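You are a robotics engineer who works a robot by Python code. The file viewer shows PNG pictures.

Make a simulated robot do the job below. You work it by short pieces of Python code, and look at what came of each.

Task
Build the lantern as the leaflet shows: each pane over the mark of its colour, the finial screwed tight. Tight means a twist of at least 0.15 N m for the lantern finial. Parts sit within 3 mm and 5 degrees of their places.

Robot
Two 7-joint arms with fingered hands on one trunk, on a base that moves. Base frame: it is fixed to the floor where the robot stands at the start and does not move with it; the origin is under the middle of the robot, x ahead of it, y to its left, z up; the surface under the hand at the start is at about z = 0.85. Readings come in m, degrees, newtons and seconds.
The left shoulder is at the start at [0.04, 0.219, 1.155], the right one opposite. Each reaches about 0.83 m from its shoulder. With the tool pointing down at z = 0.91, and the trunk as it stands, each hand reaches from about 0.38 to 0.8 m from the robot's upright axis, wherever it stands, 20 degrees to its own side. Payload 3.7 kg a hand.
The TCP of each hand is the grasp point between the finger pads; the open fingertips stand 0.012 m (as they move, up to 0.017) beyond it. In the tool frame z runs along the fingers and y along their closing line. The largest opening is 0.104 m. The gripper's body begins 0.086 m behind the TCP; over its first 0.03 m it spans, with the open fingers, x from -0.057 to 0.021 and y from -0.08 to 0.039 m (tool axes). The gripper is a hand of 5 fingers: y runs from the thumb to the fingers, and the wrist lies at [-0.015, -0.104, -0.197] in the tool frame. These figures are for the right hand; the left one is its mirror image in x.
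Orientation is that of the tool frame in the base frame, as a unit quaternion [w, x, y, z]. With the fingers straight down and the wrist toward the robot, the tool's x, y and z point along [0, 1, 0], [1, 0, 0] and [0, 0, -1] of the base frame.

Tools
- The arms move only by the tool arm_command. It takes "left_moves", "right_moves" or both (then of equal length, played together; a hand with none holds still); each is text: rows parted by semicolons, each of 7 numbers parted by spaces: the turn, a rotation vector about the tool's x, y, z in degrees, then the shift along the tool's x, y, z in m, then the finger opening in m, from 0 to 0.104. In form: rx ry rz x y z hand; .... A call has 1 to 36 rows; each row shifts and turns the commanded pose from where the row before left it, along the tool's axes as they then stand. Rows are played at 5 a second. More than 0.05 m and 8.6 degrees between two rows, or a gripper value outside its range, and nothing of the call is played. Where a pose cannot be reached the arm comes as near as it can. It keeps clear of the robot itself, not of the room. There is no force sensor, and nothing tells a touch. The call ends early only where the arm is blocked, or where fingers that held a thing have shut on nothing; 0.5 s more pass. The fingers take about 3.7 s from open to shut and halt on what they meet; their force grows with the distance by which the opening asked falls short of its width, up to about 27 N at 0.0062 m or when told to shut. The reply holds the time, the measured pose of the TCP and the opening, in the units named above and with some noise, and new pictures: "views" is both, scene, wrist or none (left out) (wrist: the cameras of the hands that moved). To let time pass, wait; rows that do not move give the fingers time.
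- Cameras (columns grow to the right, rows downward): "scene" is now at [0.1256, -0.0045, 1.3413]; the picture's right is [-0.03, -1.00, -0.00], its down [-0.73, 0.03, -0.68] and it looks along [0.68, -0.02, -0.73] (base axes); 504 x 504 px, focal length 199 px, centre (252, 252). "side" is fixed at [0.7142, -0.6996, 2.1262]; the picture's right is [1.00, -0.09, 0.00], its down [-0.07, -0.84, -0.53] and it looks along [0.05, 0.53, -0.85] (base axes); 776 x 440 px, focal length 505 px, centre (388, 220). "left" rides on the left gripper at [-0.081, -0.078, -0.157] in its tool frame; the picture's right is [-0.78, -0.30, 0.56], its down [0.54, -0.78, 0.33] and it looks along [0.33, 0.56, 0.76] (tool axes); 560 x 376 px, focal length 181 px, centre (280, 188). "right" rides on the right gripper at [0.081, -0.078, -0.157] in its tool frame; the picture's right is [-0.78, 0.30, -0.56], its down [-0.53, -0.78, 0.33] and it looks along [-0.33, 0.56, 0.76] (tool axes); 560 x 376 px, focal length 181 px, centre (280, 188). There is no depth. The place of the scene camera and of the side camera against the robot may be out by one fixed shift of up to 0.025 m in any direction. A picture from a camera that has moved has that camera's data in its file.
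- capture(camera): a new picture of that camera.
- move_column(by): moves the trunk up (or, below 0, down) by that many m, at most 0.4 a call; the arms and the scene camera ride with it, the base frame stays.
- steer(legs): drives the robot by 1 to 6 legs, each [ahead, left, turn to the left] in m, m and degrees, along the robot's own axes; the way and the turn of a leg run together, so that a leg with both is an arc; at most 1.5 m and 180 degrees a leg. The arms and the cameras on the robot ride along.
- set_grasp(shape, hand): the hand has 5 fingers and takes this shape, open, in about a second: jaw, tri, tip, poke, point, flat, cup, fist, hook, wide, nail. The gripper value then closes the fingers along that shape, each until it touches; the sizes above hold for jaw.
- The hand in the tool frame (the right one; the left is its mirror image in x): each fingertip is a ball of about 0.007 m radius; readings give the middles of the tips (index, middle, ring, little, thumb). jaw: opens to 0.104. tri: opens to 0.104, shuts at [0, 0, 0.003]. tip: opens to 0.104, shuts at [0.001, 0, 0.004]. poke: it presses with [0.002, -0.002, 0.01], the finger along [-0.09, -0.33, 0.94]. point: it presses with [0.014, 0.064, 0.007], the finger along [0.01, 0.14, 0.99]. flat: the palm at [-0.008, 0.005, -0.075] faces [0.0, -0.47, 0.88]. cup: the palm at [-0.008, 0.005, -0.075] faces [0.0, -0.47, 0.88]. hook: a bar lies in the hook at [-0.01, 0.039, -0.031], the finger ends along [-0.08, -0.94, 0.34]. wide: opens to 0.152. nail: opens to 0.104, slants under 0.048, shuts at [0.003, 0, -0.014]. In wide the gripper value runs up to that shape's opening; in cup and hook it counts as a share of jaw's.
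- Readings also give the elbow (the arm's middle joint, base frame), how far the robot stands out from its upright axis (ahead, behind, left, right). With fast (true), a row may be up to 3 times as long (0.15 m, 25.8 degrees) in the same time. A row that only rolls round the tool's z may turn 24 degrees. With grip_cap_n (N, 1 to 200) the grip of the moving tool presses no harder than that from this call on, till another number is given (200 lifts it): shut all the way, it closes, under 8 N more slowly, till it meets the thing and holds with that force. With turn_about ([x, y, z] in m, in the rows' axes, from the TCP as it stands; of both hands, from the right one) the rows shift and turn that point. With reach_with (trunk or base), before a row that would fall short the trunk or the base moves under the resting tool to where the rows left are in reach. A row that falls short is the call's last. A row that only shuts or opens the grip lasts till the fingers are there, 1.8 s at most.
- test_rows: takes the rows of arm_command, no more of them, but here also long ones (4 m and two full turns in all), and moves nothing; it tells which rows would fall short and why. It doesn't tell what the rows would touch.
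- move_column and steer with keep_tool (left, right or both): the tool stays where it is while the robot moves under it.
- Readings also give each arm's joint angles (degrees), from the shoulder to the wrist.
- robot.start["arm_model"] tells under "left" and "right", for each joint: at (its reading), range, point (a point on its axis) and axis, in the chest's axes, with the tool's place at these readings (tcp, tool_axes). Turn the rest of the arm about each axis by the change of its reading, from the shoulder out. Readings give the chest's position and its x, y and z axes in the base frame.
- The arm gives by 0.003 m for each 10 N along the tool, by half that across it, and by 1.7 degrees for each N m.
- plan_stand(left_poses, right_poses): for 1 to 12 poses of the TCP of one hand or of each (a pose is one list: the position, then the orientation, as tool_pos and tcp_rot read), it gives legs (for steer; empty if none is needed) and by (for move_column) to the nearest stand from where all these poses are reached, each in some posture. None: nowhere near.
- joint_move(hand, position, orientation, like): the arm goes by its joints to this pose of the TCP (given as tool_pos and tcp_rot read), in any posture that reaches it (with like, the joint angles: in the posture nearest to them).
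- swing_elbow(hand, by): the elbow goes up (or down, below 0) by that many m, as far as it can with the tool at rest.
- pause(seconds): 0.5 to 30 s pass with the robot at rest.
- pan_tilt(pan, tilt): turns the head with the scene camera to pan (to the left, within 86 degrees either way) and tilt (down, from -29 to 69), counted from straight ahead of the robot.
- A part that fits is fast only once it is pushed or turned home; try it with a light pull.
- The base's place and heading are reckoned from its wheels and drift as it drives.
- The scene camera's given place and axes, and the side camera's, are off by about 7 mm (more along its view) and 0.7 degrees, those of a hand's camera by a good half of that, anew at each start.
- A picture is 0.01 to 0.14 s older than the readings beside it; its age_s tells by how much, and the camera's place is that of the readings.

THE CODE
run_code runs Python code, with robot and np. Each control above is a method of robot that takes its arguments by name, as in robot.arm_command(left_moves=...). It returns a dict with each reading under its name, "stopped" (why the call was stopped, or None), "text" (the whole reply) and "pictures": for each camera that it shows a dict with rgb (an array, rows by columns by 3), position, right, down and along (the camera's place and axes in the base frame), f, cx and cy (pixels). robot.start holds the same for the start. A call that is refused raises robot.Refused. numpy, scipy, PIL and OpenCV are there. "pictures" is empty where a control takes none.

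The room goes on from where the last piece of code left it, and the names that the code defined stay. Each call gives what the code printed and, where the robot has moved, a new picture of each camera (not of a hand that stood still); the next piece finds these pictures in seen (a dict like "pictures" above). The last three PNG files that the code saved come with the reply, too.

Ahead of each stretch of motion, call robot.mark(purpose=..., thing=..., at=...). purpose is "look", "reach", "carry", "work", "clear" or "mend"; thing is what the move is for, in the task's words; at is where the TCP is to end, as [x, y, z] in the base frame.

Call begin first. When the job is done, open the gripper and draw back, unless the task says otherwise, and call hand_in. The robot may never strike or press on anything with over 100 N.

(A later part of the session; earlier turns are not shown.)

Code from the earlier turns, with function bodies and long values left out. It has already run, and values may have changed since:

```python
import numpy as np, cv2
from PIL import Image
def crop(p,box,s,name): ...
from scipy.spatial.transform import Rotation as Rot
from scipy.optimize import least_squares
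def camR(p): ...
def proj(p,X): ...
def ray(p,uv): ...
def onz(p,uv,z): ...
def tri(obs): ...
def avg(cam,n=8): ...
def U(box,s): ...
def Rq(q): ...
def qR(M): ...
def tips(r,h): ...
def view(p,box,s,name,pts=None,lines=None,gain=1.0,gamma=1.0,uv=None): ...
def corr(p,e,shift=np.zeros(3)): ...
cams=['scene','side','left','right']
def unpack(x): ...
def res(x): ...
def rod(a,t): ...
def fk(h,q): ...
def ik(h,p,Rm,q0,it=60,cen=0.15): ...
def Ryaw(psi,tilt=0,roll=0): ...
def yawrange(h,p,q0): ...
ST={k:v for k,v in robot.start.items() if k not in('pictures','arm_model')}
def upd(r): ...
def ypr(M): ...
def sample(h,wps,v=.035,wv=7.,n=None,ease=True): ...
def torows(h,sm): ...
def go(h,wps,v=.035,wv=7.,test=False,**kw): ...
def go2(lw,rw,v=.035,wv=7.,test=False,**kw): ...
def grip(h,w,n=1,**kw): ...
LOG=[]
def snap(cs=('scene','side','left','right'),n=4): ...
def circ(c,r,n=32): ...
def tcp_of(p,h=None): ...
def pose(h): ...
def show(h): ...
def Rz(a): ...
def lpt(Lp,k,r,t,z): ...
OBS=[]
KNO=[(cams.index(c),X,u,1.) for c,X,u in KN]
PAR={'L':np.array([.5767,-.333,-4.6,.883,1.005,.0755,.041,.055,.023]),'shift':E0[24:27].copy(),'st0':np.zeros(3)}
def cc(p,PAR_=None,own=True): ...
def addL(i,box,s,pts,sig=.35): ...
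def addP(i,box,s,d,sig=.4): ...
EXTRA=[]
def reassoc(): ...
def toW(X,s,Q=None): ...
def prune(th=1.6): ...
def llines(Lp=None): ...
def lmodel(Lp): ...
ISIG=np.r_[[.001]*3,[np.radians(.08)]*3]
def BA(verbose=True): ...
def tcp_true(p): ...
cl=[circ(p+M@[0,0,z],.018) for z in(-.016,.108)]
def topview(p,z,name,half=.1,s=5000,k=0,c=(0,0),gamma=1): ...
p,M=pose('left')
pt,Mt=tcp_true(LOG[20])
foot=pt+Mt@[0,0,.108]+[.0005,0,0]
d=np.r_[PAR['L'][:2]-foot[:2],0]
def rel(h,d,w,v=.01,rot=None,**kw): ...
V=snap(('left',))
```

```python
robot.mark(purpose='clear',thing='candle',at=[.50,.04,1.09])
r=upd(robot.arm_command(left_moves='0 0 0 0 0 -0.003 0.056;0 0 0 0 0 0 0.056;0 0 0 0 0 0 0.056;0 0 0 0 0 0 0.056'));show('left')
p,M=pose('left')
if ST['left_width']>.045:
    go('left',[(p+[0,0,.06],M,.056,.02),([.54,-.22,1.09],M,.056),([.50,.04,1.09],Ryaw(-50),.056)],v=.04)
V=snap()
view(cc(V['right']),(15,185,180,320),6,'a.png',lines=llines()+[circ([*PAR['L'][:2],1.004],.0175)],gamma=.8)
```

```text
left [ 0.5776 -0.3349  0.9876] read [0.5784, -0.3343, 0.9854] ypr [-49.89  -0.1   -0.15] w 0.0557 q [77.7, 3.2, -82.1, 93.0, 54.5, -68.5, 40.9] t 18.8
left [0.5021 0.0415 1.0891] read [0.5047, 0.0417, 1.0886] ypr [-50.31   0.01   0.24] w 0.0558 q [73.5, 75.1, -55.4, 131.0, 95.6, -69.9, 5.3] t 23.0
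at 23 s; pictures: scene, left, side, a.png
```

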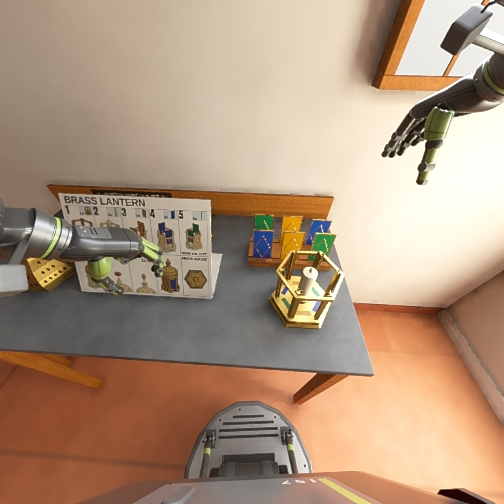

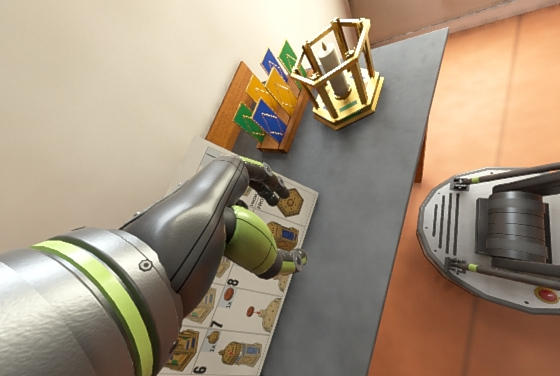

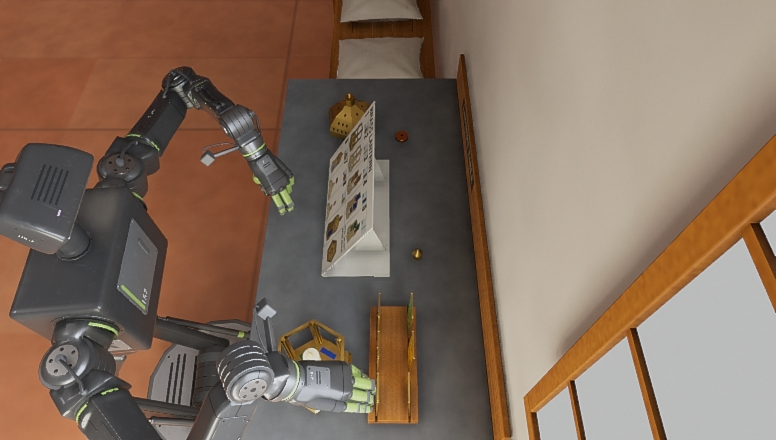

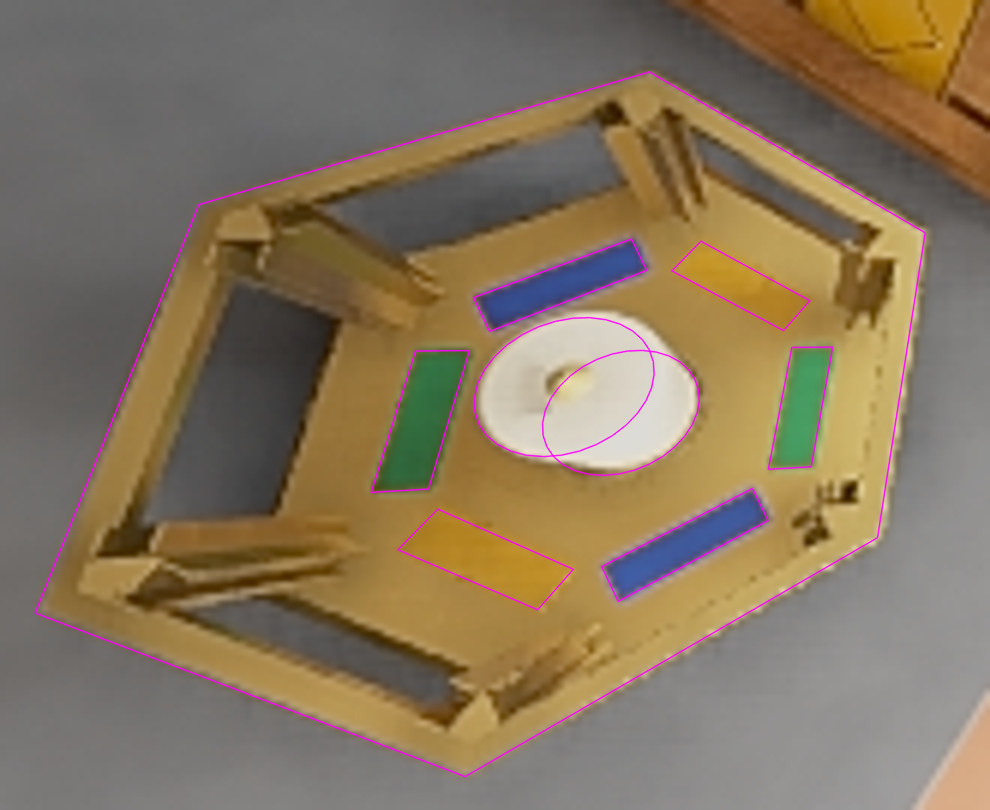

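```python
def tochest(p,M):
    C=Rot.from_matrix(np.array(ST['chest axes']).T).as_matrix();return C.T@(np.array(p)-ST['chest position']),C.T@M
def ikb(h,p,M,q0,it=80): return ik(h,*tochest(p,M),q0,it)
qa=np.array(ST['right_joint angles']);qb=qa+[0,0,0,0,180,0,180];qb[5]*=-1
Lp=PAR['L']
for k,psi in[(0,-4),(3,-4),(1,56),(4,56),(1,-124),(4,-124),(2,-64),(5,-64)]:
    for z in(1.02,1.16):
        p=lpt(Lp,k,.065,0,z);o=[]
        for q in(qa,qb):
            for f in np.linspace(0,1,6):q,e,m,_=ikb('right',p,Ryaw(psi*f),q,30)
            o.append((round(e,4),int(m),np.round(q).astype(int).tolist()))
        print(k,psi,z,o)
qt,e,m,_=ikb('right',[.72,-.32,1.12],Ryaw(-5),qb);print(qt,e,m)
for f in np.linspace(0,1,11):print(fk('right',qa+(qt-qa)*f)[0]+ST['chest position'])
print(go('right',[([.72,-.32,1.12],Ryaw(-5),.03),([.615,-.28,1.16],Ryaw(56),.03)],v=.05,wv=8.5,test=True))
print(go('right',[([.72,-.32,1.12],Ryaw(-5),.03),([.615,-.28,1.16],Ryaw(-124),.03)],v=.05,wv=8.5,test=True))
```

```text
0 -4 1.02 [(np.float64(0.0), 28, [96, 48, -97, 115, -124, 76, -102]), (np.float64(0.0), 28, [86, 48, -85, 115, 53, -82, 73])]
0 -4 1.16 [(np.float64(0.0), 33, [117, 45, -97, 109, -103, 82, -111]), (np.float64(0.0), 31, [114, 46, -93, 109, 76, -84, 68])]
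3 -4 1.02 [(np.float64(0.0052), 2, [101, 52, -102, 142, -125, 87, -83]), (np.float64(0.005), 2, [97, 53, -97, 142, 54, -89, 96])]
3 -4 1.16 [(np.float64(0.0), 9, [127, 52, -97, 135, -94, 88, -93]), (np.float64(0.0), 9, [127, 52, -96, 135, 85, -88, 87])]
1 56 1.02 [(np.float64(0.0305), 2, [94, 50, -95, 108, -91, 51, -170]), (np.float64(0.0), 35, [79, 49, -76, 108, 83, -61, 3])]
1 56 1.16 [(np.float64(0.0314), 2, [93, 45, -68, 102, -85, 77, -170]), (np.float64(0.0), 41, [100, 46, -77, 102, 99, -71, 3])]
4 56 1.02 [(np.float64(0.0991), 2, [73, 73, -71, 122, -87, 59, -170]), (np.float64(0.0), 21, [66, 73, -62, 122, 92, -61, -9])]
4 56 1.16 [(np.float64(0.0622), 2, [73, 62, -40, 116, -80, 88, -170]), (np.float64(0.0), 28, [97, 69, -70, 116, 108, -76, -5])]
1 -124 1.02 [(np.float64(0.0), 9, [110, 5, -124, 70, -60, 106, -2]), (np.float64(0.0084), 2, [117, -1, -139, 70, 132, -98, 170])]
1 -124 1.16 [(np.float64(0.0064), 2, [128, 0, -133, 63, -45, 113, -15]), (np.float64(0.0026), 2, [129, -1, -135, 63, 136, -113, 164])]
4 -124 1.02 [(np.float64(0.0), 12, [116, 28, -125, 101, -66, 102, 6]), (np.float64(0.0431), 2, [130, 14, -145, 101, 129, -84, 170])]
4 -124 1.16 [(np.float64(0.0), 4, [137, 24, -130, 95, -52, 111, -6]), (np.float64(0.0), 3, [142, 19, -139, 95, 133, -105, 169])]
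2 -64 1.02 [(np.float64(0.0), 21, [118, 14, -120, 113, -87, 94, -25]), (np.float64(0.0), 16, [118, 14, -119, 113, 92, -94, 155])]
2 -64 1.16 [(np.float64(0.0), 16, [138, 15, -117, 107, -71, 98, -41]), (np.float64(0.0), 17, [139, 14, -118, 107, 110, -97, 139])]
5 -64 1.02 [(np.float64(0.0), 17, [112, 36, -118, 112, -104, 97, -43]), (np.float64(0.0), 15, [110, 37, -115, 112, 75, -100, 136])]
5 -64 1.16 [(np.float64(0.0), 14, [133, 33, -120, 105, -87, 101, -56]), (np.float64(0.0), 14, [133, 33, -119, 105, 93, -101, 124])]
[ 97.8677  36.2462 -82.8155  92.7812  64.4236 -83.7788  61.5784] 5.860435344554254e-16 31.221196204464093
[ 0.6461 -0.4778  1.2535]
[ 0.6544 -0.3626  1.2751]
[ 0.6383 -0.2707  1.3303]
[ 0.6276 -0.223   1.4062]
[ 0.6462 -0.2201  1.4744]
[ 0.6972 -0.2457  1.5046]
[ 0.7614 -0.2784  1.48  ]
[ 0.8103 -0.3033  1.4052]
[ 0.8215 -0.3158  1.3024]
[ 0.7883 -0.3204  1.1998]
[ 0.719  -0.3247  1.1211]
right hand would fall short: row 14 (row 14: joint 7 at its end (1 is at the shoulder); short by 0.005 m and 3.0 degrees; another posture of the arm reaches the last pose; with reach_with the robot looks for a place from which the rows are in reach)
right fingertips at the last pose, as now bent (base frame): [[0.641, -0.229, 1.159], [0.656, -0.238, 1.158], [0.67, -0.247, 1.162], [0.681, -0.257, 1.181], [0.581, -0.329, 1.16]]
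every row is in reach
right fingertips at the last pose, as now bent (base frame): [[0.586, -0.332, 1.158], [0.571, -0.323, 1.157], [0.557, -0.314, 1.161], [0.546, -0.304, 1.18], [0.647, -0.232, 1.159]]
at 23 s; pictures: scene, side
```

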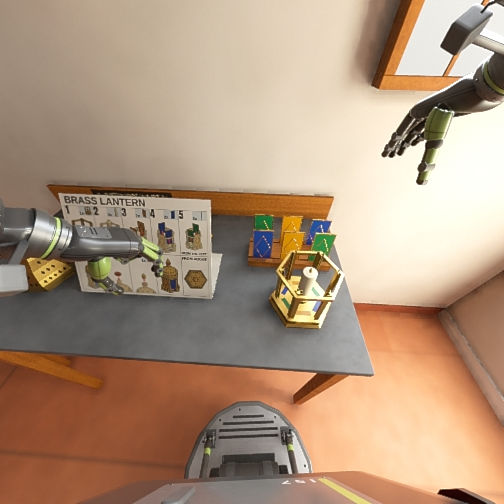

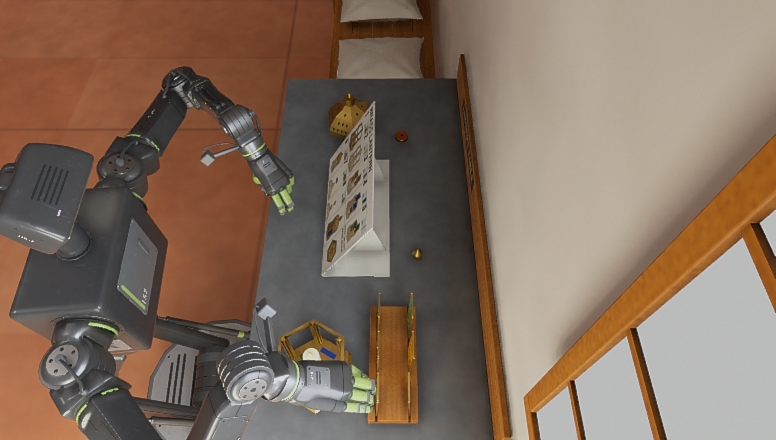

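```python
robot.mark(purpose='reach',thing='amber pane',at=[.736,-.3205,.997])
upd(robot.set_grasp(shape='tri',hand='right'))
try:
    r=upd(robot.joint_move(hand='right',position=[.72,-.32,1.12],orientation=[float(x) for x in qR(Ryaw(-5))],like=[float(x) for x in qt]));print(r['text'])
except robot.Refused as e:print('refused',e)
show('right')
```

```text
time: 30.2
left_tool_pos: [0.5038, 0.0413, 1.0876]
left_tcp_rot: [0.0, 0.941, 0.339, 0.001]
left_width: 0.0558
left_shape: tri
left_fingertips: [[-0.0089, 0.0353, 0.0045], [0.0086, 0.0349, 0.0028], [0.0248, -0.0068, -0.0554], [0.0354, -0.0081, -0.062], [0.0002, -0.0356, 0.0037]]
left_joint angles: [74.5, 75.2, -56.3, 131.1, 96.0, -69.8, 5.3]
left_elbow: [0.2724, 0.3502, 1.2008]
right_tool_pos: [0.7201, -0.3203, 1.1198]
right_tcp_rot: [0.001, 0.737, 0.675, -0.001]
right_width: 0.1019
right_shape: tri
right_fingertips: [[0.008, 0.0585, 0.0037], [-0.0094, 0.0591, 0.0039], [-0.0251, -0.0066, -0.0551], [-0.0361, -0.0089, -0.061], [0.0003, -0.0601, 0.0025]]
right_joint angles: [96.3, 36.1, -79.8, 93.4, 63.1, -86.0, 61.2]
right_elbow: [0.4503, -0.5602, 1.2498]
trunk travel left (down, up): [-0.453, 0.019]
robot x, y, heading: [0.1391, -0.1728, 0.4]
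stands out: [0.655, 0.304, 0.594, 0.46]
chest position: [0.1427, -0.1715, 1.2139]
chest axes: [[1.0, 0.008, -0.0023], [-0.008, 1.0, -0.0007], [0.0023, 0.0008, 1.0]]
head pan, tilt: [-2.0, 47.2]
right [ 0.7196 -0.32    1.1197] read [0.7201, -0.3203, 1.1198] ypr [-5.09  0.02 -0.18] w 0.1019 q [96.3, 36.1, -79.8, 93.4, 63.1, -86.0, 61.2] t 30.2
at 30 s; pictures: scene, right, side
```

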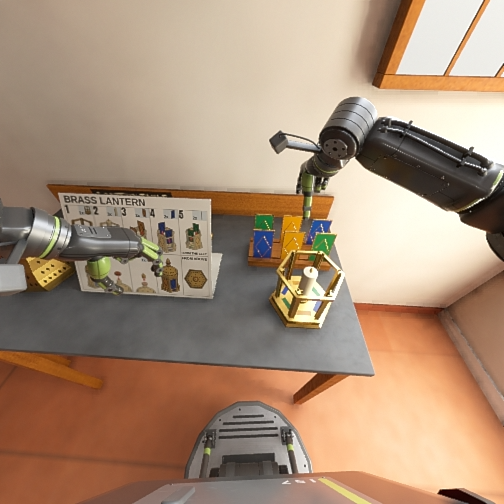

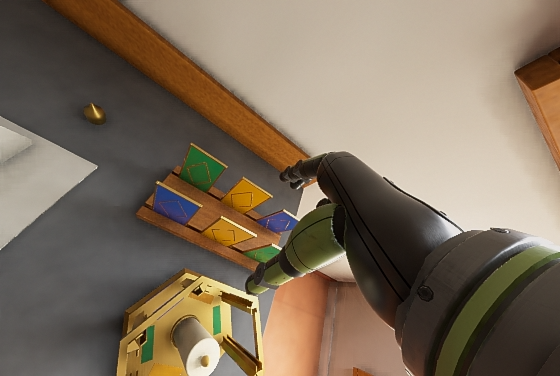

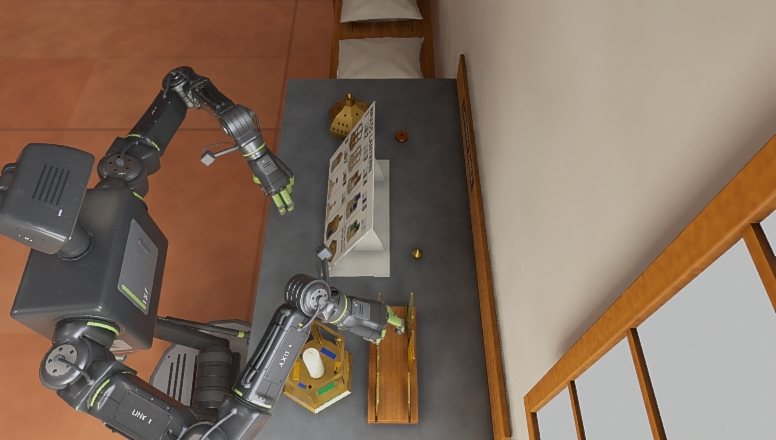

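```python
V=snap();print({c:p['id'] for c,p in V.items()})
pp=[v for k,v in PAR.items() if k[0]=='p']
view(cc(V['right']),(130,135,305,275),7,'a.png',pp,gamma=.8)
view(cc(V['right']),(110,260,270,376),7,'b.png',lines=llines(),gamma=.8)
view(cc(V['left']),(225,10,390,155),7,'c.png',pp,lines=llines()[:1])
for k,psi in[(3,-4),(0,-4),(1,56),(4,56),(2,-64),(5,-64)]:
    print(k,go('right',[(lpt(Lp,k,.065,0,1.16),Ryaw(psi),.03),(lpt(Lp,k,.065,0,1.012),Ryaw(psi),.03)],v=.05,wv=8.5,test=True).split('\n')[0])
print(go('right',[([.823,-.231,.995],Ryaw(-5),.03),([.823,-.231,1.16],Ryaw(-5),.03)],v=.05,wv=8.5,test=True).split('\n')[0])
```

```text
{'scene': 31, 'side': 32, 'left': 33, 'right': 34}
3 every row is in reach
0 every row is in reach
1 every row is in reach
4 every row is in reach
2 every row is in reach
5 every row is in reach
every row is in reach
at 30 s; pictures: scene, side, a.png, b.png, c.png
```

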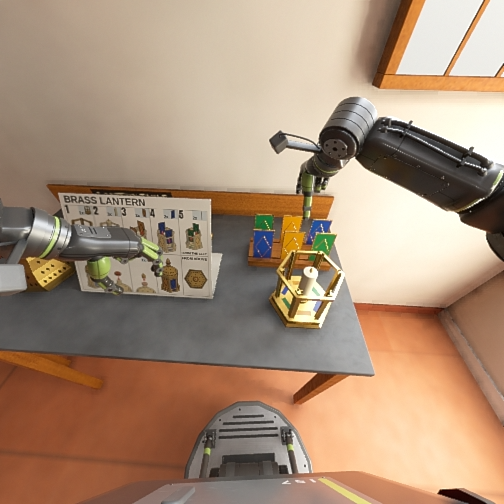

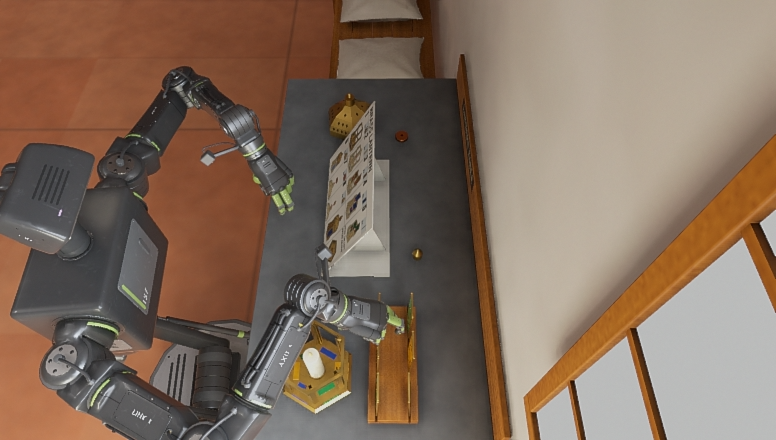

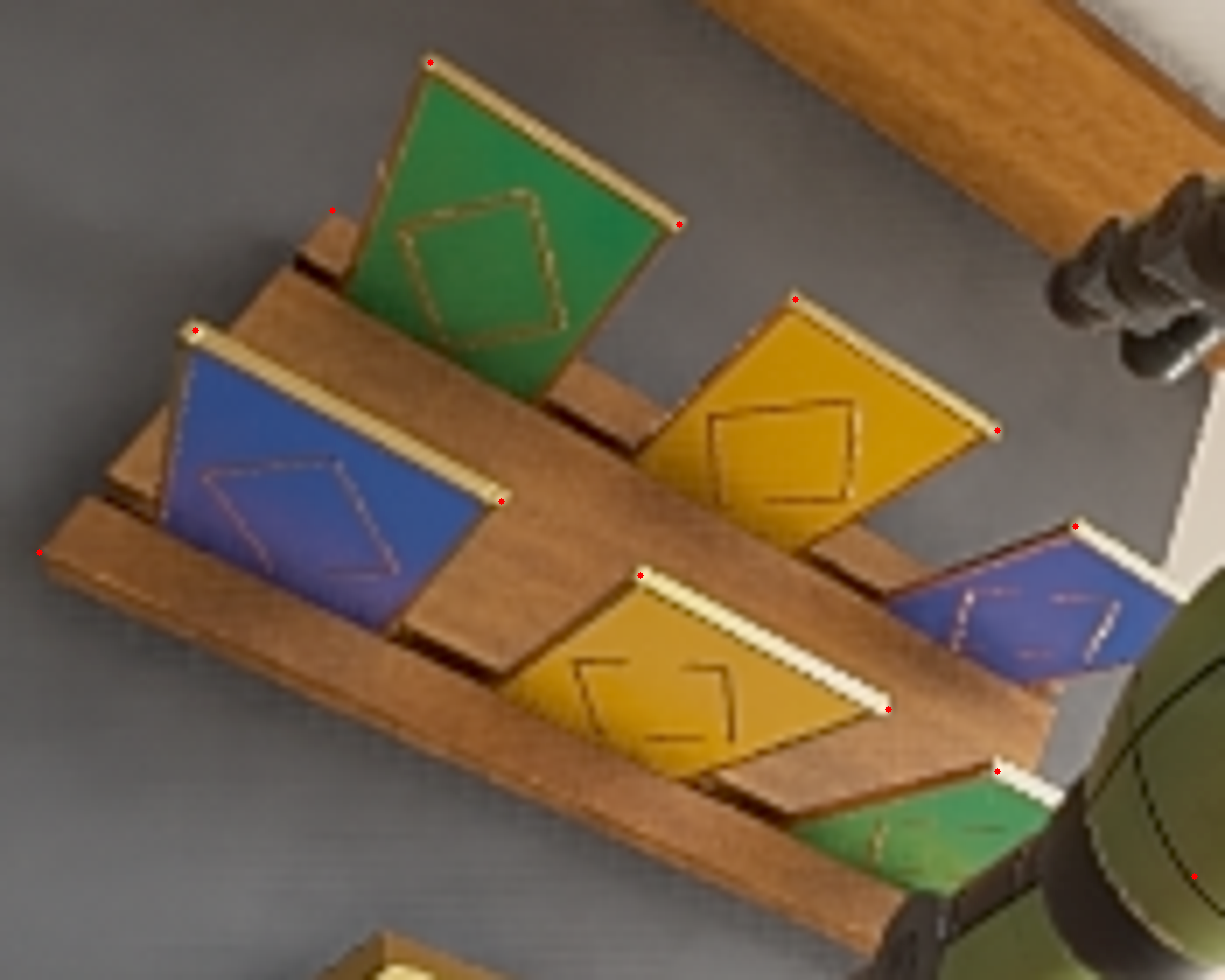

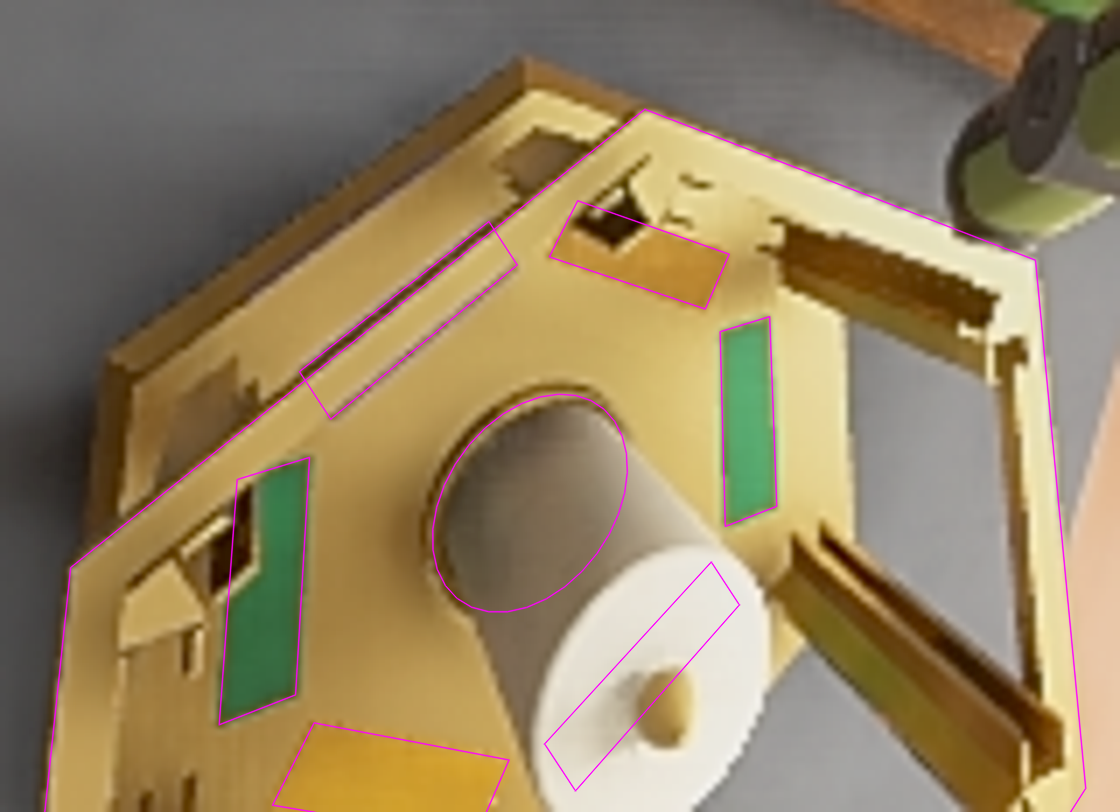

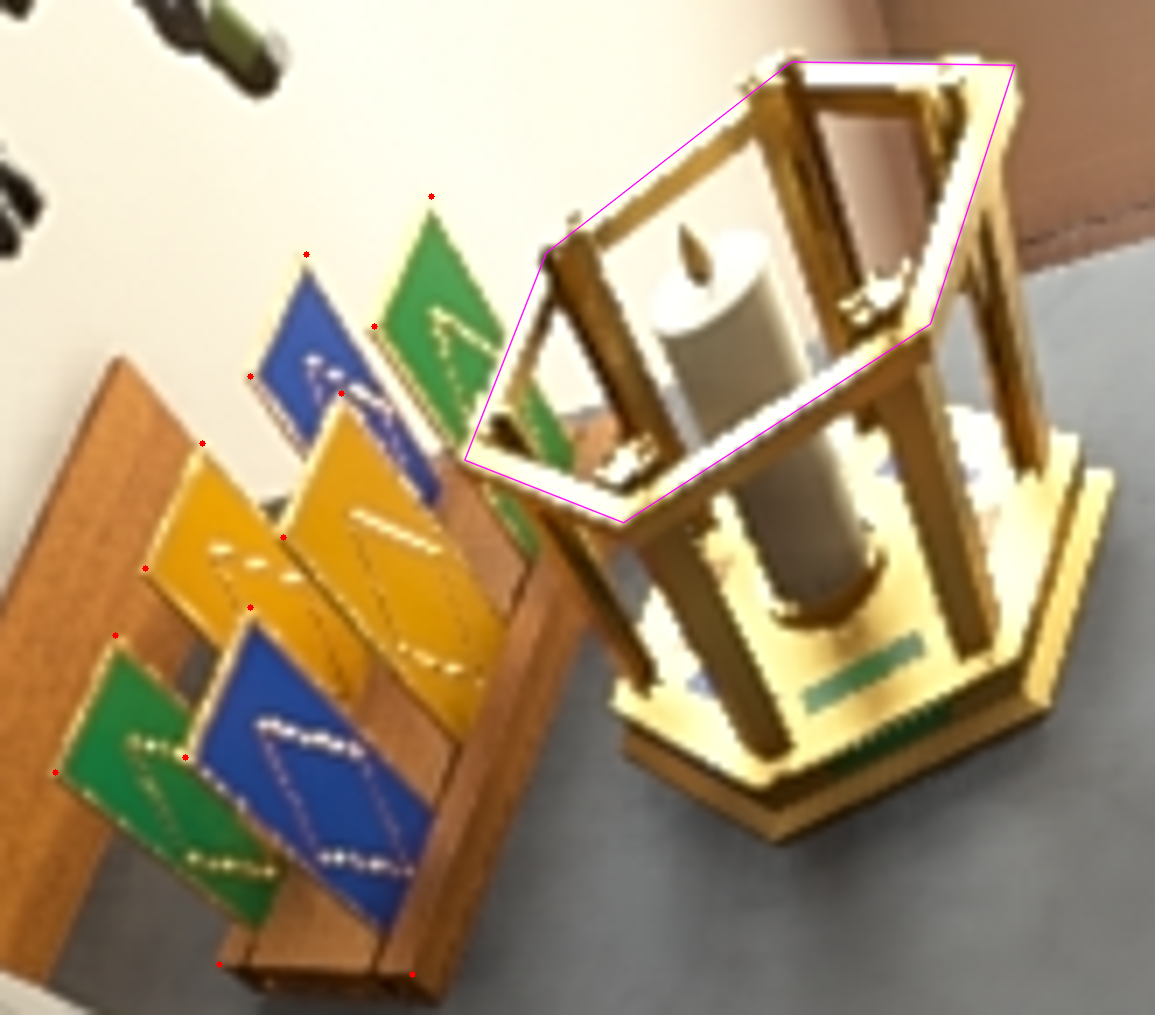

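```python
addP(34,(130,135),7,dict(bL=(187,326),bR=(508,499),gL=(425,58),gR=(684,226),aL=(637,570),aR=(890,710),a2L=(793,296),a2R=(999,430),b2L=(1074,523),g2L=(995,765),rackc=(38,552),rackb=(336,211)))
addL(34,(110,260),7,[(644,110),(1036,260),(70,568),(721,331),(770,316),(777,506),(725,526),(313,456),(298,695),(217,727),(729,254),(706,309),(314,722),(510,760)])
addL(33,(225,10),7,[(466,460),(624,523),(931,323),(800,692),(918,631),(930,655),(809,717)],.5)
addP(33,(225,10),7,dict(gL=(55,772),gR=(116,635),bL=(186,757),bR=(250,607),a2L=(146,568),aL=(283,538),aR=(342,395),rackc=(414,973),rackb=(219,963)),.6)
BA()
pr=cc(LOG[34]);u=U((130,135),7)
GR={'f':[onz(pr,u(*x),.880) for x in[(98,485),(500,682)]],'b':[onz(pr,u(*x),.880) for x in[(293,258),(885,600)]]}
for g in GR.values():print(g,np.degrees(np.arctan2(g[1][0]-g[0][0],g[0][1]-g[1][1])))
nr=Rz(-5)@[1,0,0];tr_=Rz(-5)@[0,1,0]
PN={}
for n,g in[('a','f'),('a2','b'),('b','f'),('b2','b'),('g2','f'),('g','b')]:
    a,b=PAR['p'+n+'L'],PAR['p'+n+'R'];c=(a+b)/2;off=(c-np.mean(GR[g],0))@nr
    PN[n]=c-off*nr;print(n,c,'w',np.linalg.norm(a-b),'yaw',np.degrees(np.arctan2(b[0]-a[0],a[1]-b[1])),'off',off)
```

```text
rms 0.6995266225370811
L [ 0.5789 -0.3337 -4.2895  0.8805  1.0042  0.0759  0.0443  0.0573  0.0215] +- [0.0011 0.0009 0.1313 0.0016 0.0013 0.0002 0.0002 0.0002 0.0001]
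shift [0.0101 0.002  0.0153] +- [0.004 0.004 0.004]
st0 [ 0.0001 -0.0008  0.0027] +- [0.0009 0.0009 0.0017]
escene [-0.0006  0.0017  0.001   0.0002  0.0061 -0.0058] +- [0.0039 0.0039 0.0039 0.003  0.003  0.0022]
eside [ 0.0016 -0.0016 -0.0032 -0.0013 -0.0018 -0.0011] +- [0.004  0.0039 0.004  0.0024 0.0028 0.0025]
eleft [-0.0052 -0.     -0.0035  0.0049 -0.0028 -0.0097] +- [0.0009 0.0009 0.0013 0.0019 0.0017 0.0019]
eright [ 0.0023  0.0006  0.0025  0.0028 -0.0023  0.0037] +- [0.0008 0.0008 0.0014 0.0018 0.0015 0.0019]
[array([ 0.743 , -0.1765,  0.88  ]), array([ 0.733 , -0.2886,  0.88  ])] -5.100819236303825
[array([ 0.8232, -0.1835,  0.88  ]), array([ 0.8042, -0.3943,  0.88  ])] -5.153173818542046
a [ 0.7349 -0.3204  1.0054] w 0.06478963287842107 yaw -5.631398241846241 off 0.004617657265693047
a2 [ 0.8145 -0.3277  1.0059] w 0.06419985346785118 yaw -4.5738089223105645 off 0.004191344178959075
b [ 0.7436 -0.2245  1.0058] w 0.0642373710169082 yaw -5.435858455509907 off 0.004848516448535257
b2 [ 0.7954 -0.423   1.0035] w 0.06530081934298526 yaw -5.2182309224010615 off -0.006526318147652787
g2 [ 0.7268 -0.4176  1.0035] w 0.06483815368844772 yaw -5.121311459605039 off 0.0049534925548520995
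g [ 0.8224 -0.2314  1.0062] w 0.06449883426240295 yaw -5.168442425219635 off 0.003656787910726789
at 30 s; pictures: none, as the robot has not moved
```

```python
for n in PN:PN[n]=PN[n]-.0008*nr;PN[n][2]=1.005
def meas(h):
    p=robot.capture(camera=h)['pictures'][h];a,M=tcp_of(p,h);return (a+np.array(ST[h+'_tool_pos']))/2,M
CMD={'right':(np.array([.72,-.32,1.12]),Ryaw(-5))}
def pose(h):
    if h not in CMD:CMD[h]=meas(h)
    return CMD[h][0].copy(),CMD[h][1].copy()
def show(h):
    p,M=meas(h);s=''
    if h in CMD:s='err mm %s'%np.round((p-CMD[h][0])*1000,1)
    print(h,p,s,'ypr',np.round(ypr(M),2),'w',ST[h+'_width'],'q',ST[h+'_joint angles'],'t',ST['time'])
def go(h,wps,v=.035,wv=7.,test=False,**kw):
    sm=sample(h,wps,v,wv);rows=torows(h,sm)
    if test: return robot.test_rows(**{h+'_moves':';'.join(rows)})['text']
    for i in range(0,len(rows),36):
        r=upd(robot.arm_command(**{h+'_moves':';'.join(rows[i:i+36])},**kw))
        CMD[h]=sm[min(i+35,len(sm)-1)][:2]
        if r['stopped']:CMD.pop(h);break
    if not r['text'].startswith('time'):print(r['text'].split('time:')[0])
    show(h);return r
def go2(lw,rw,v=.035,wv=7.,test=False,**kw):
    n=max(len(sample('left',lw,v,wv)),len(sample('right',rw,v,wv)))
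    sl,sr=sample('left',lw,v,wv,n),sample('right',rw,v,wv,n)
    a=dict(left_moves=';'.join(torows('left',sl)),right_moves=';'.join(torows('right',sr)))
    if test:return robot.test_rows(**a)['text']
    r=upd(robot.arm_command(**a,**kw));CMD['left']=sl[-1][:2];CMD['right']=sr[-1][:2]
    if r['stopped']:CMD.clear()
    show('left');show('right');return r
g=PN['a'].copy();g[2]=.997
go('right',[(g+[.002,0,.03],Ryaw(-5.1),.028,.012),(g,Ryaw(-5.1),.028,.01)])
V=snap(('right','left'))
pp=[PAR['paL'],PAR['paR']]
view(cc(V['right']),(190,140,350,300),6,'a.png',np.r_[pp,tips(ST,'right')],gamma=.7)
view(cc(V['left']),(225,20,325,130),8,'b.png',np.r_[pp,tips(ST,'right')])
```

```text
right [ 0.7288 -0.3198  0.9978] err mm [-0.7  0.2  0.8] ypr [-5.12  0.03 -0.17] w 0.0256 q [84.7, 36.7, -85.7, 94.0, 52.1, -75.1, 66.7] t 33.1
at 33 s; pictures: scene, right, side, a.png, b.png
```

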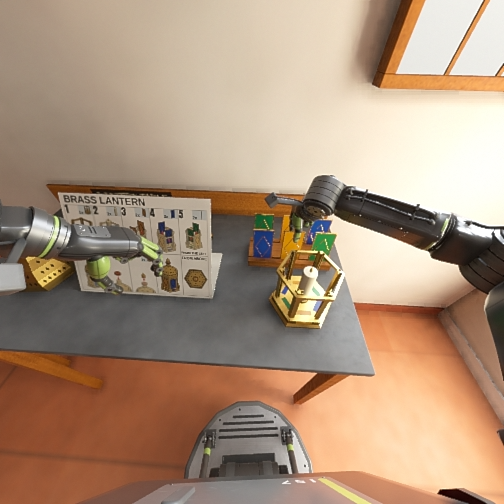

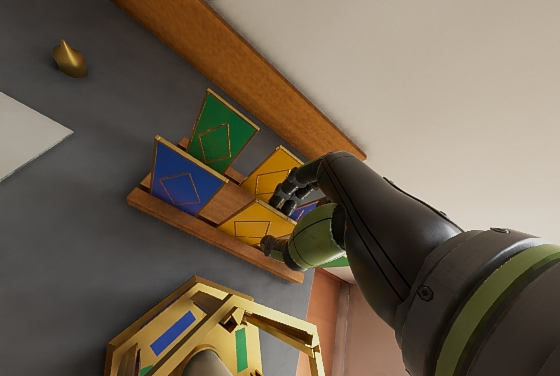

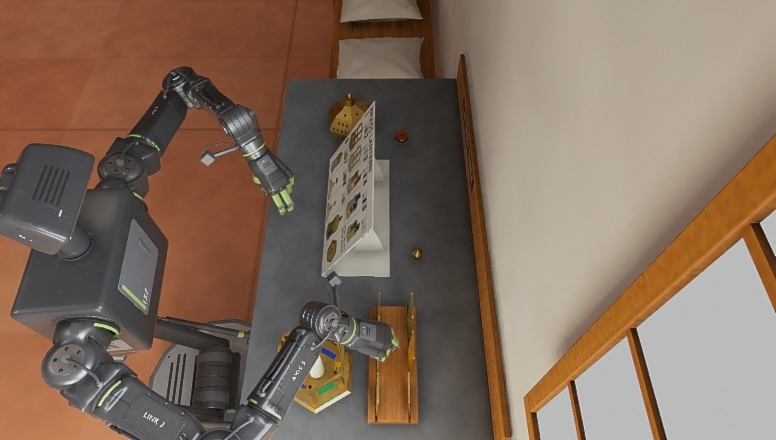

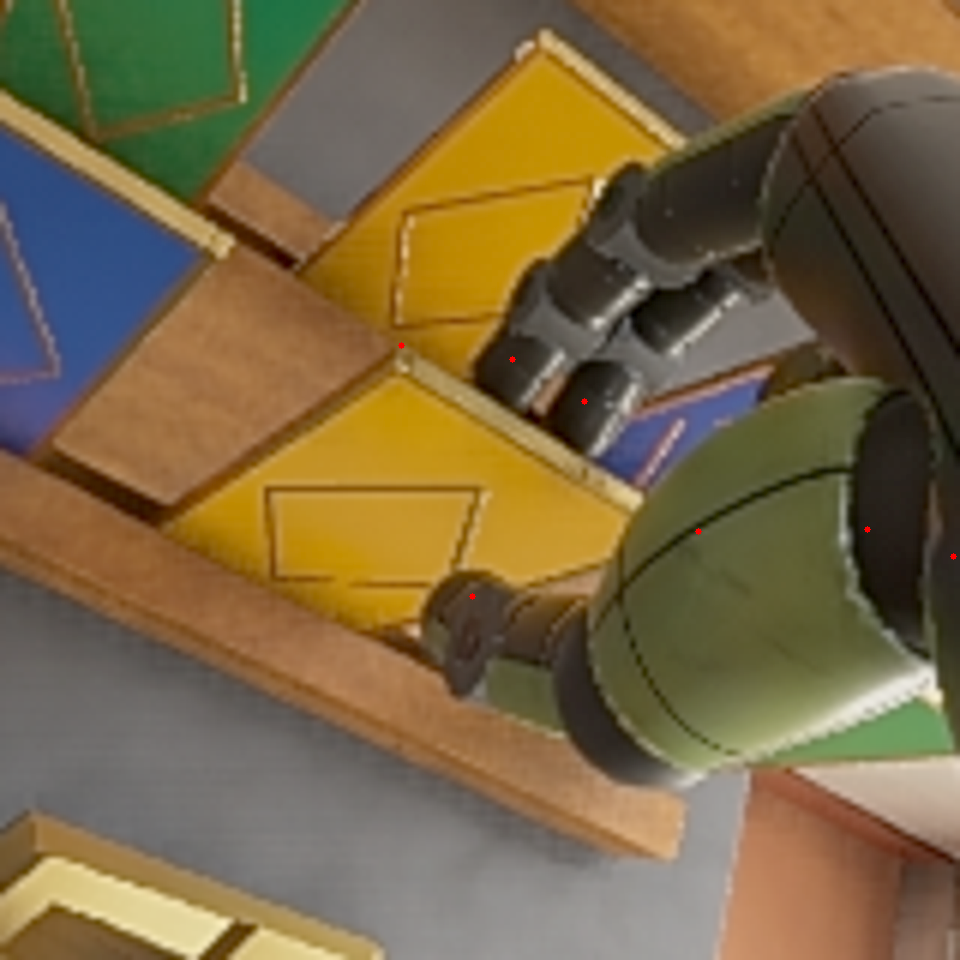

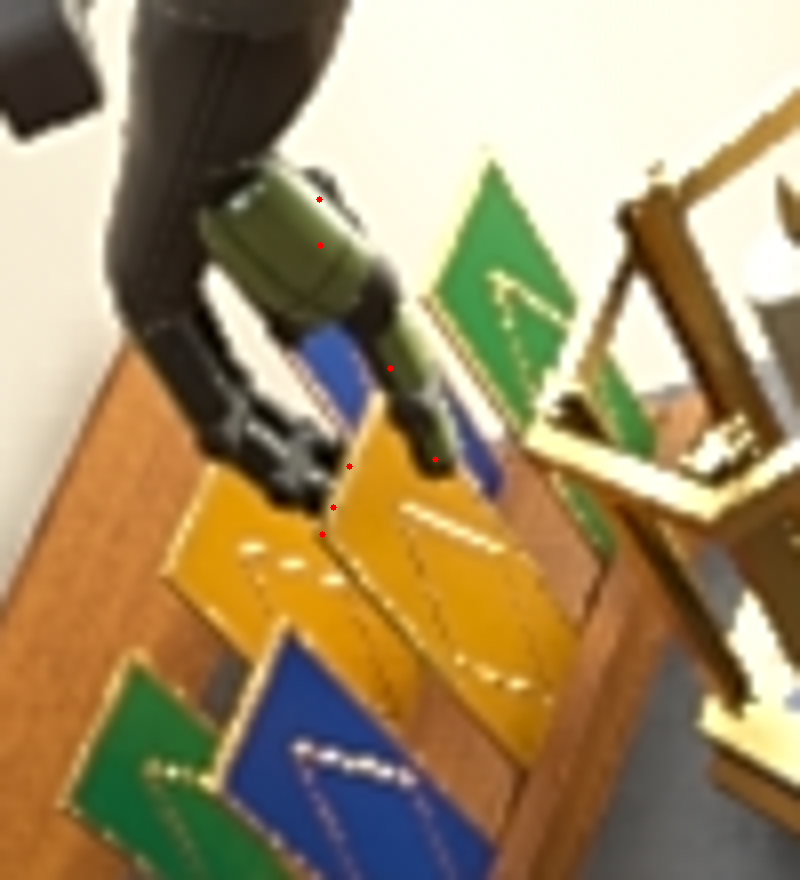

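```python
grip('right',0,1,grip_cap_n=18)
V=snap(('right','left'))
def panelines(p,M,H=.145,W=.0645,top=-.008,th=0):
    return [[p+M@np.array(x) for x in[(W/2,th,top),(-W/2,th,top),(-W/2,th,top+H),(W/2,th,top+H),(W/2,th,top)]]]
view(cc(V['right']),(190,140,350,300),6,'a.png',tips(ST,'right'),lines=panelines(*tcp_of(V['right'])),gamma=.7)
view(cc(V['left']),(225,20,325,130),8,'b.png',tips(ST,'right'),lines=panelines(*pose('right')))
```

```text
right [ 0.729  -0.3195  0.9975] err mm [-0.5  0.5  0.5] ypr [-5.1   0.01 -0.13] w 0.0001 q [84.6, 36.7, -85.7, 94.0, 52.1, -75.1, 66.7] t 35.0
[[0.0082, 0.008, 0.0043], [-0.0103, 0.0076, 0.0042], [-0.0251, -0.0069, -0.0609], [-0.0362, -0.0076, -0.0674], [-0.0005, -0.0062, 0.0028]]
at 35 s; pictures: scene, right, side, a.png, b.png
```

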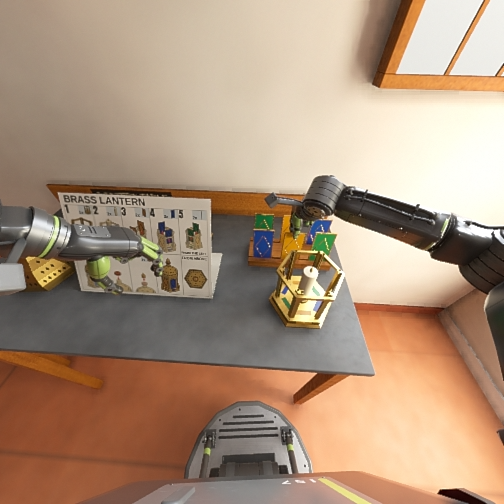

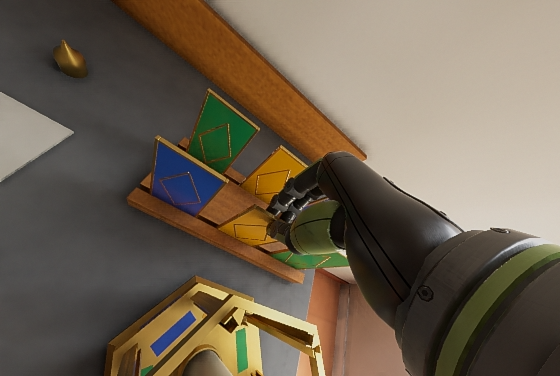

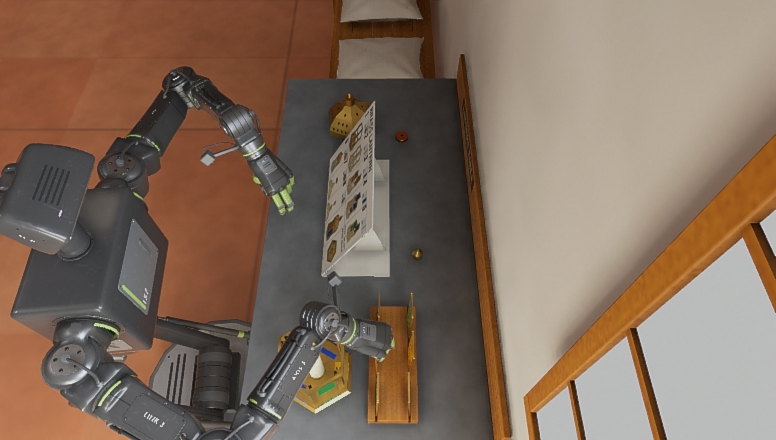

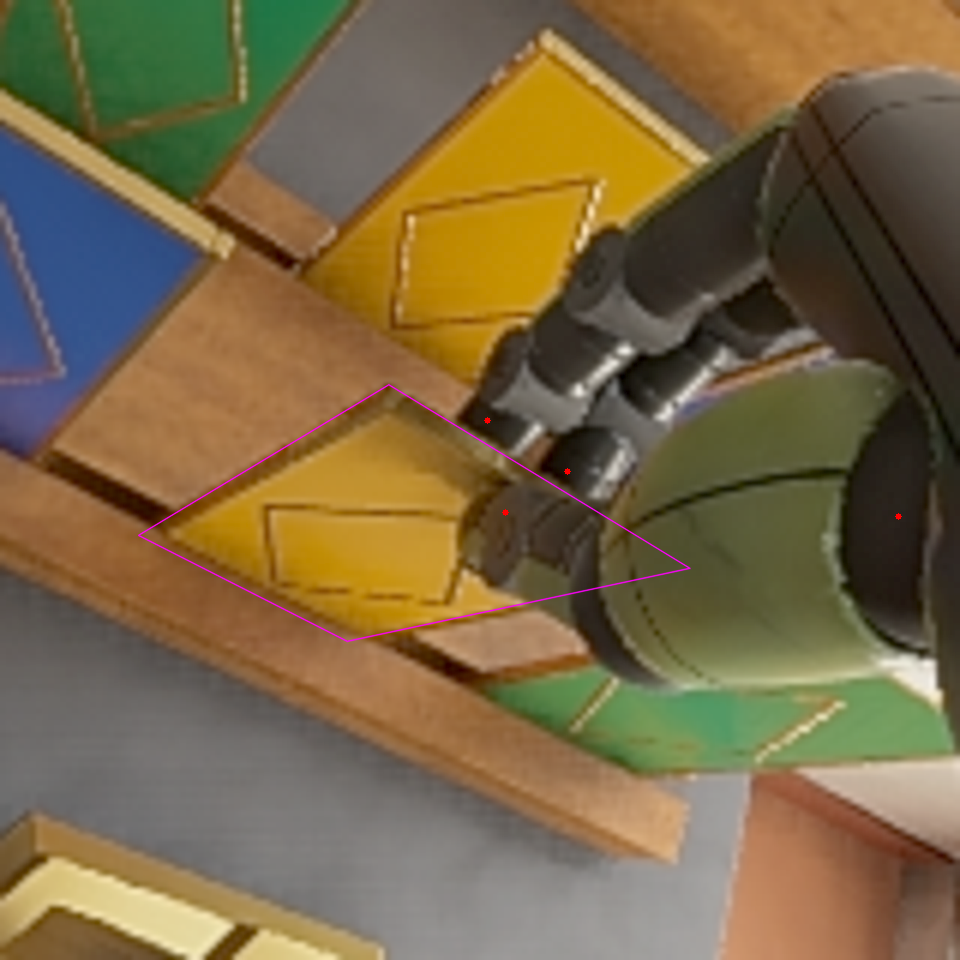

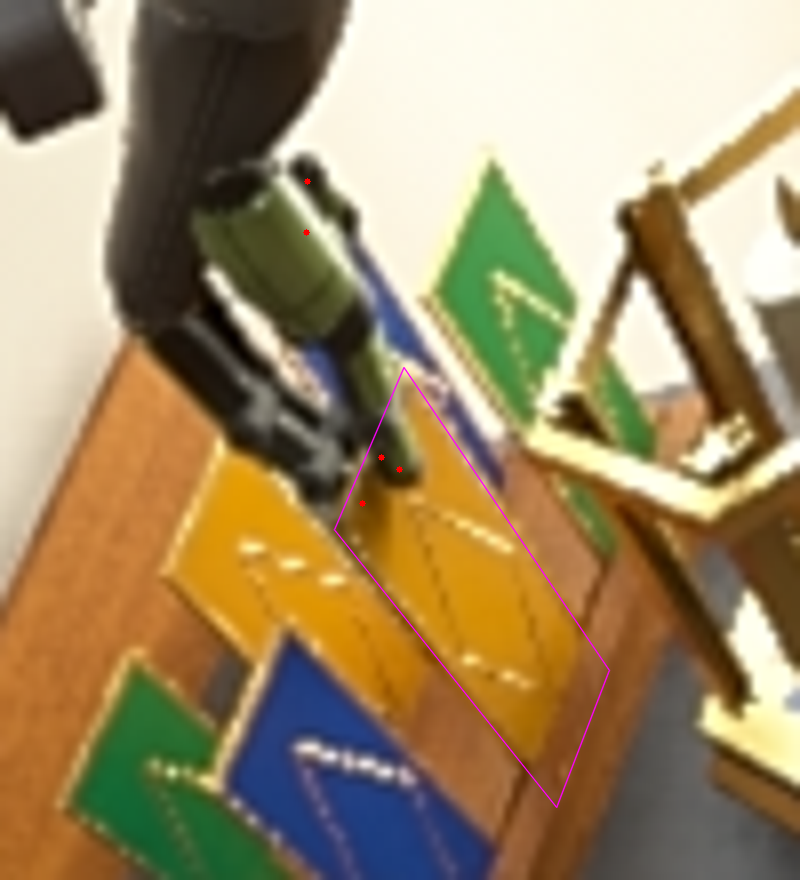

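```python
Lp=PAR['L'];s=lpt(Lp,0,.065,0,1.165)
robot.mark(purpose='carry',thing='amber pane',at=[float(s[0]),float(s[1]),1.017])
go('right',[(g+[0,0,.03],Ryaw(-5.1),0,.012),(g+[-.005,0,.13],Ryaw(-5.1),0),(g+[-.035,0,.17],Ryaw(-5),0),(s,Ryaw(Lp[2]),0)],v=.03)
V=snap();print({c:p['id'] for c,p in V.items()})
def slotl(k,z=1.008):return [[lpt(PAR['L'],k,r,t,z) for r,t in[(.0615,.0337),(.0685,.0337),(.0685,-.0337),(.0615,-.0337),(.0615,.0337)]]]
view(cc(V['right']),(170,180,310,290),8,'a.png',lines=panelines(*tcp_of(V['right']))+slotl(0),gamma=.8)
pl=panelines(*pose('right'))
def around(p,pts,m=12):
    q=proj(p,np.array(pts).reshape(-1,3));return tuple(int(v) for v in np.r_[q.min(0)-m,q.max(0)+m])
def mont(ims,name):
    H=max(i.shape[0] for i in ims);Image.fromarray(np.hstack([np.pad(i,((0,H-i.shape[0]),(0,4),(0,0))) for i in ims])).save(name)
ims=[]
for c in('left','scene','side'):
    p=cc(V[c]);b=around(p,pl);print(c,b);ims.append(view(p,b,7,None,lines=pl))
mont(ims,'b.png')
```

```text
right [ 0.644  -0.3383  1.1641] err mm [ 0.3  0.2 -0.9] ypr [-4.04  0.07 -0.02] w 0.0001 q [100.4, 44.3, -74.4, 109.1, 69.8, -95.2, 65.3] t 37.8
{'scene': 39, 'side': 40, 'left': 41, 'right': 42}
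left (233, -56, 312, 73)
scene (284, 188, 350, 260)
side (319, 302, 350, 378)
at 38 s; pictures: scene, right, side, a.png, b.png
```

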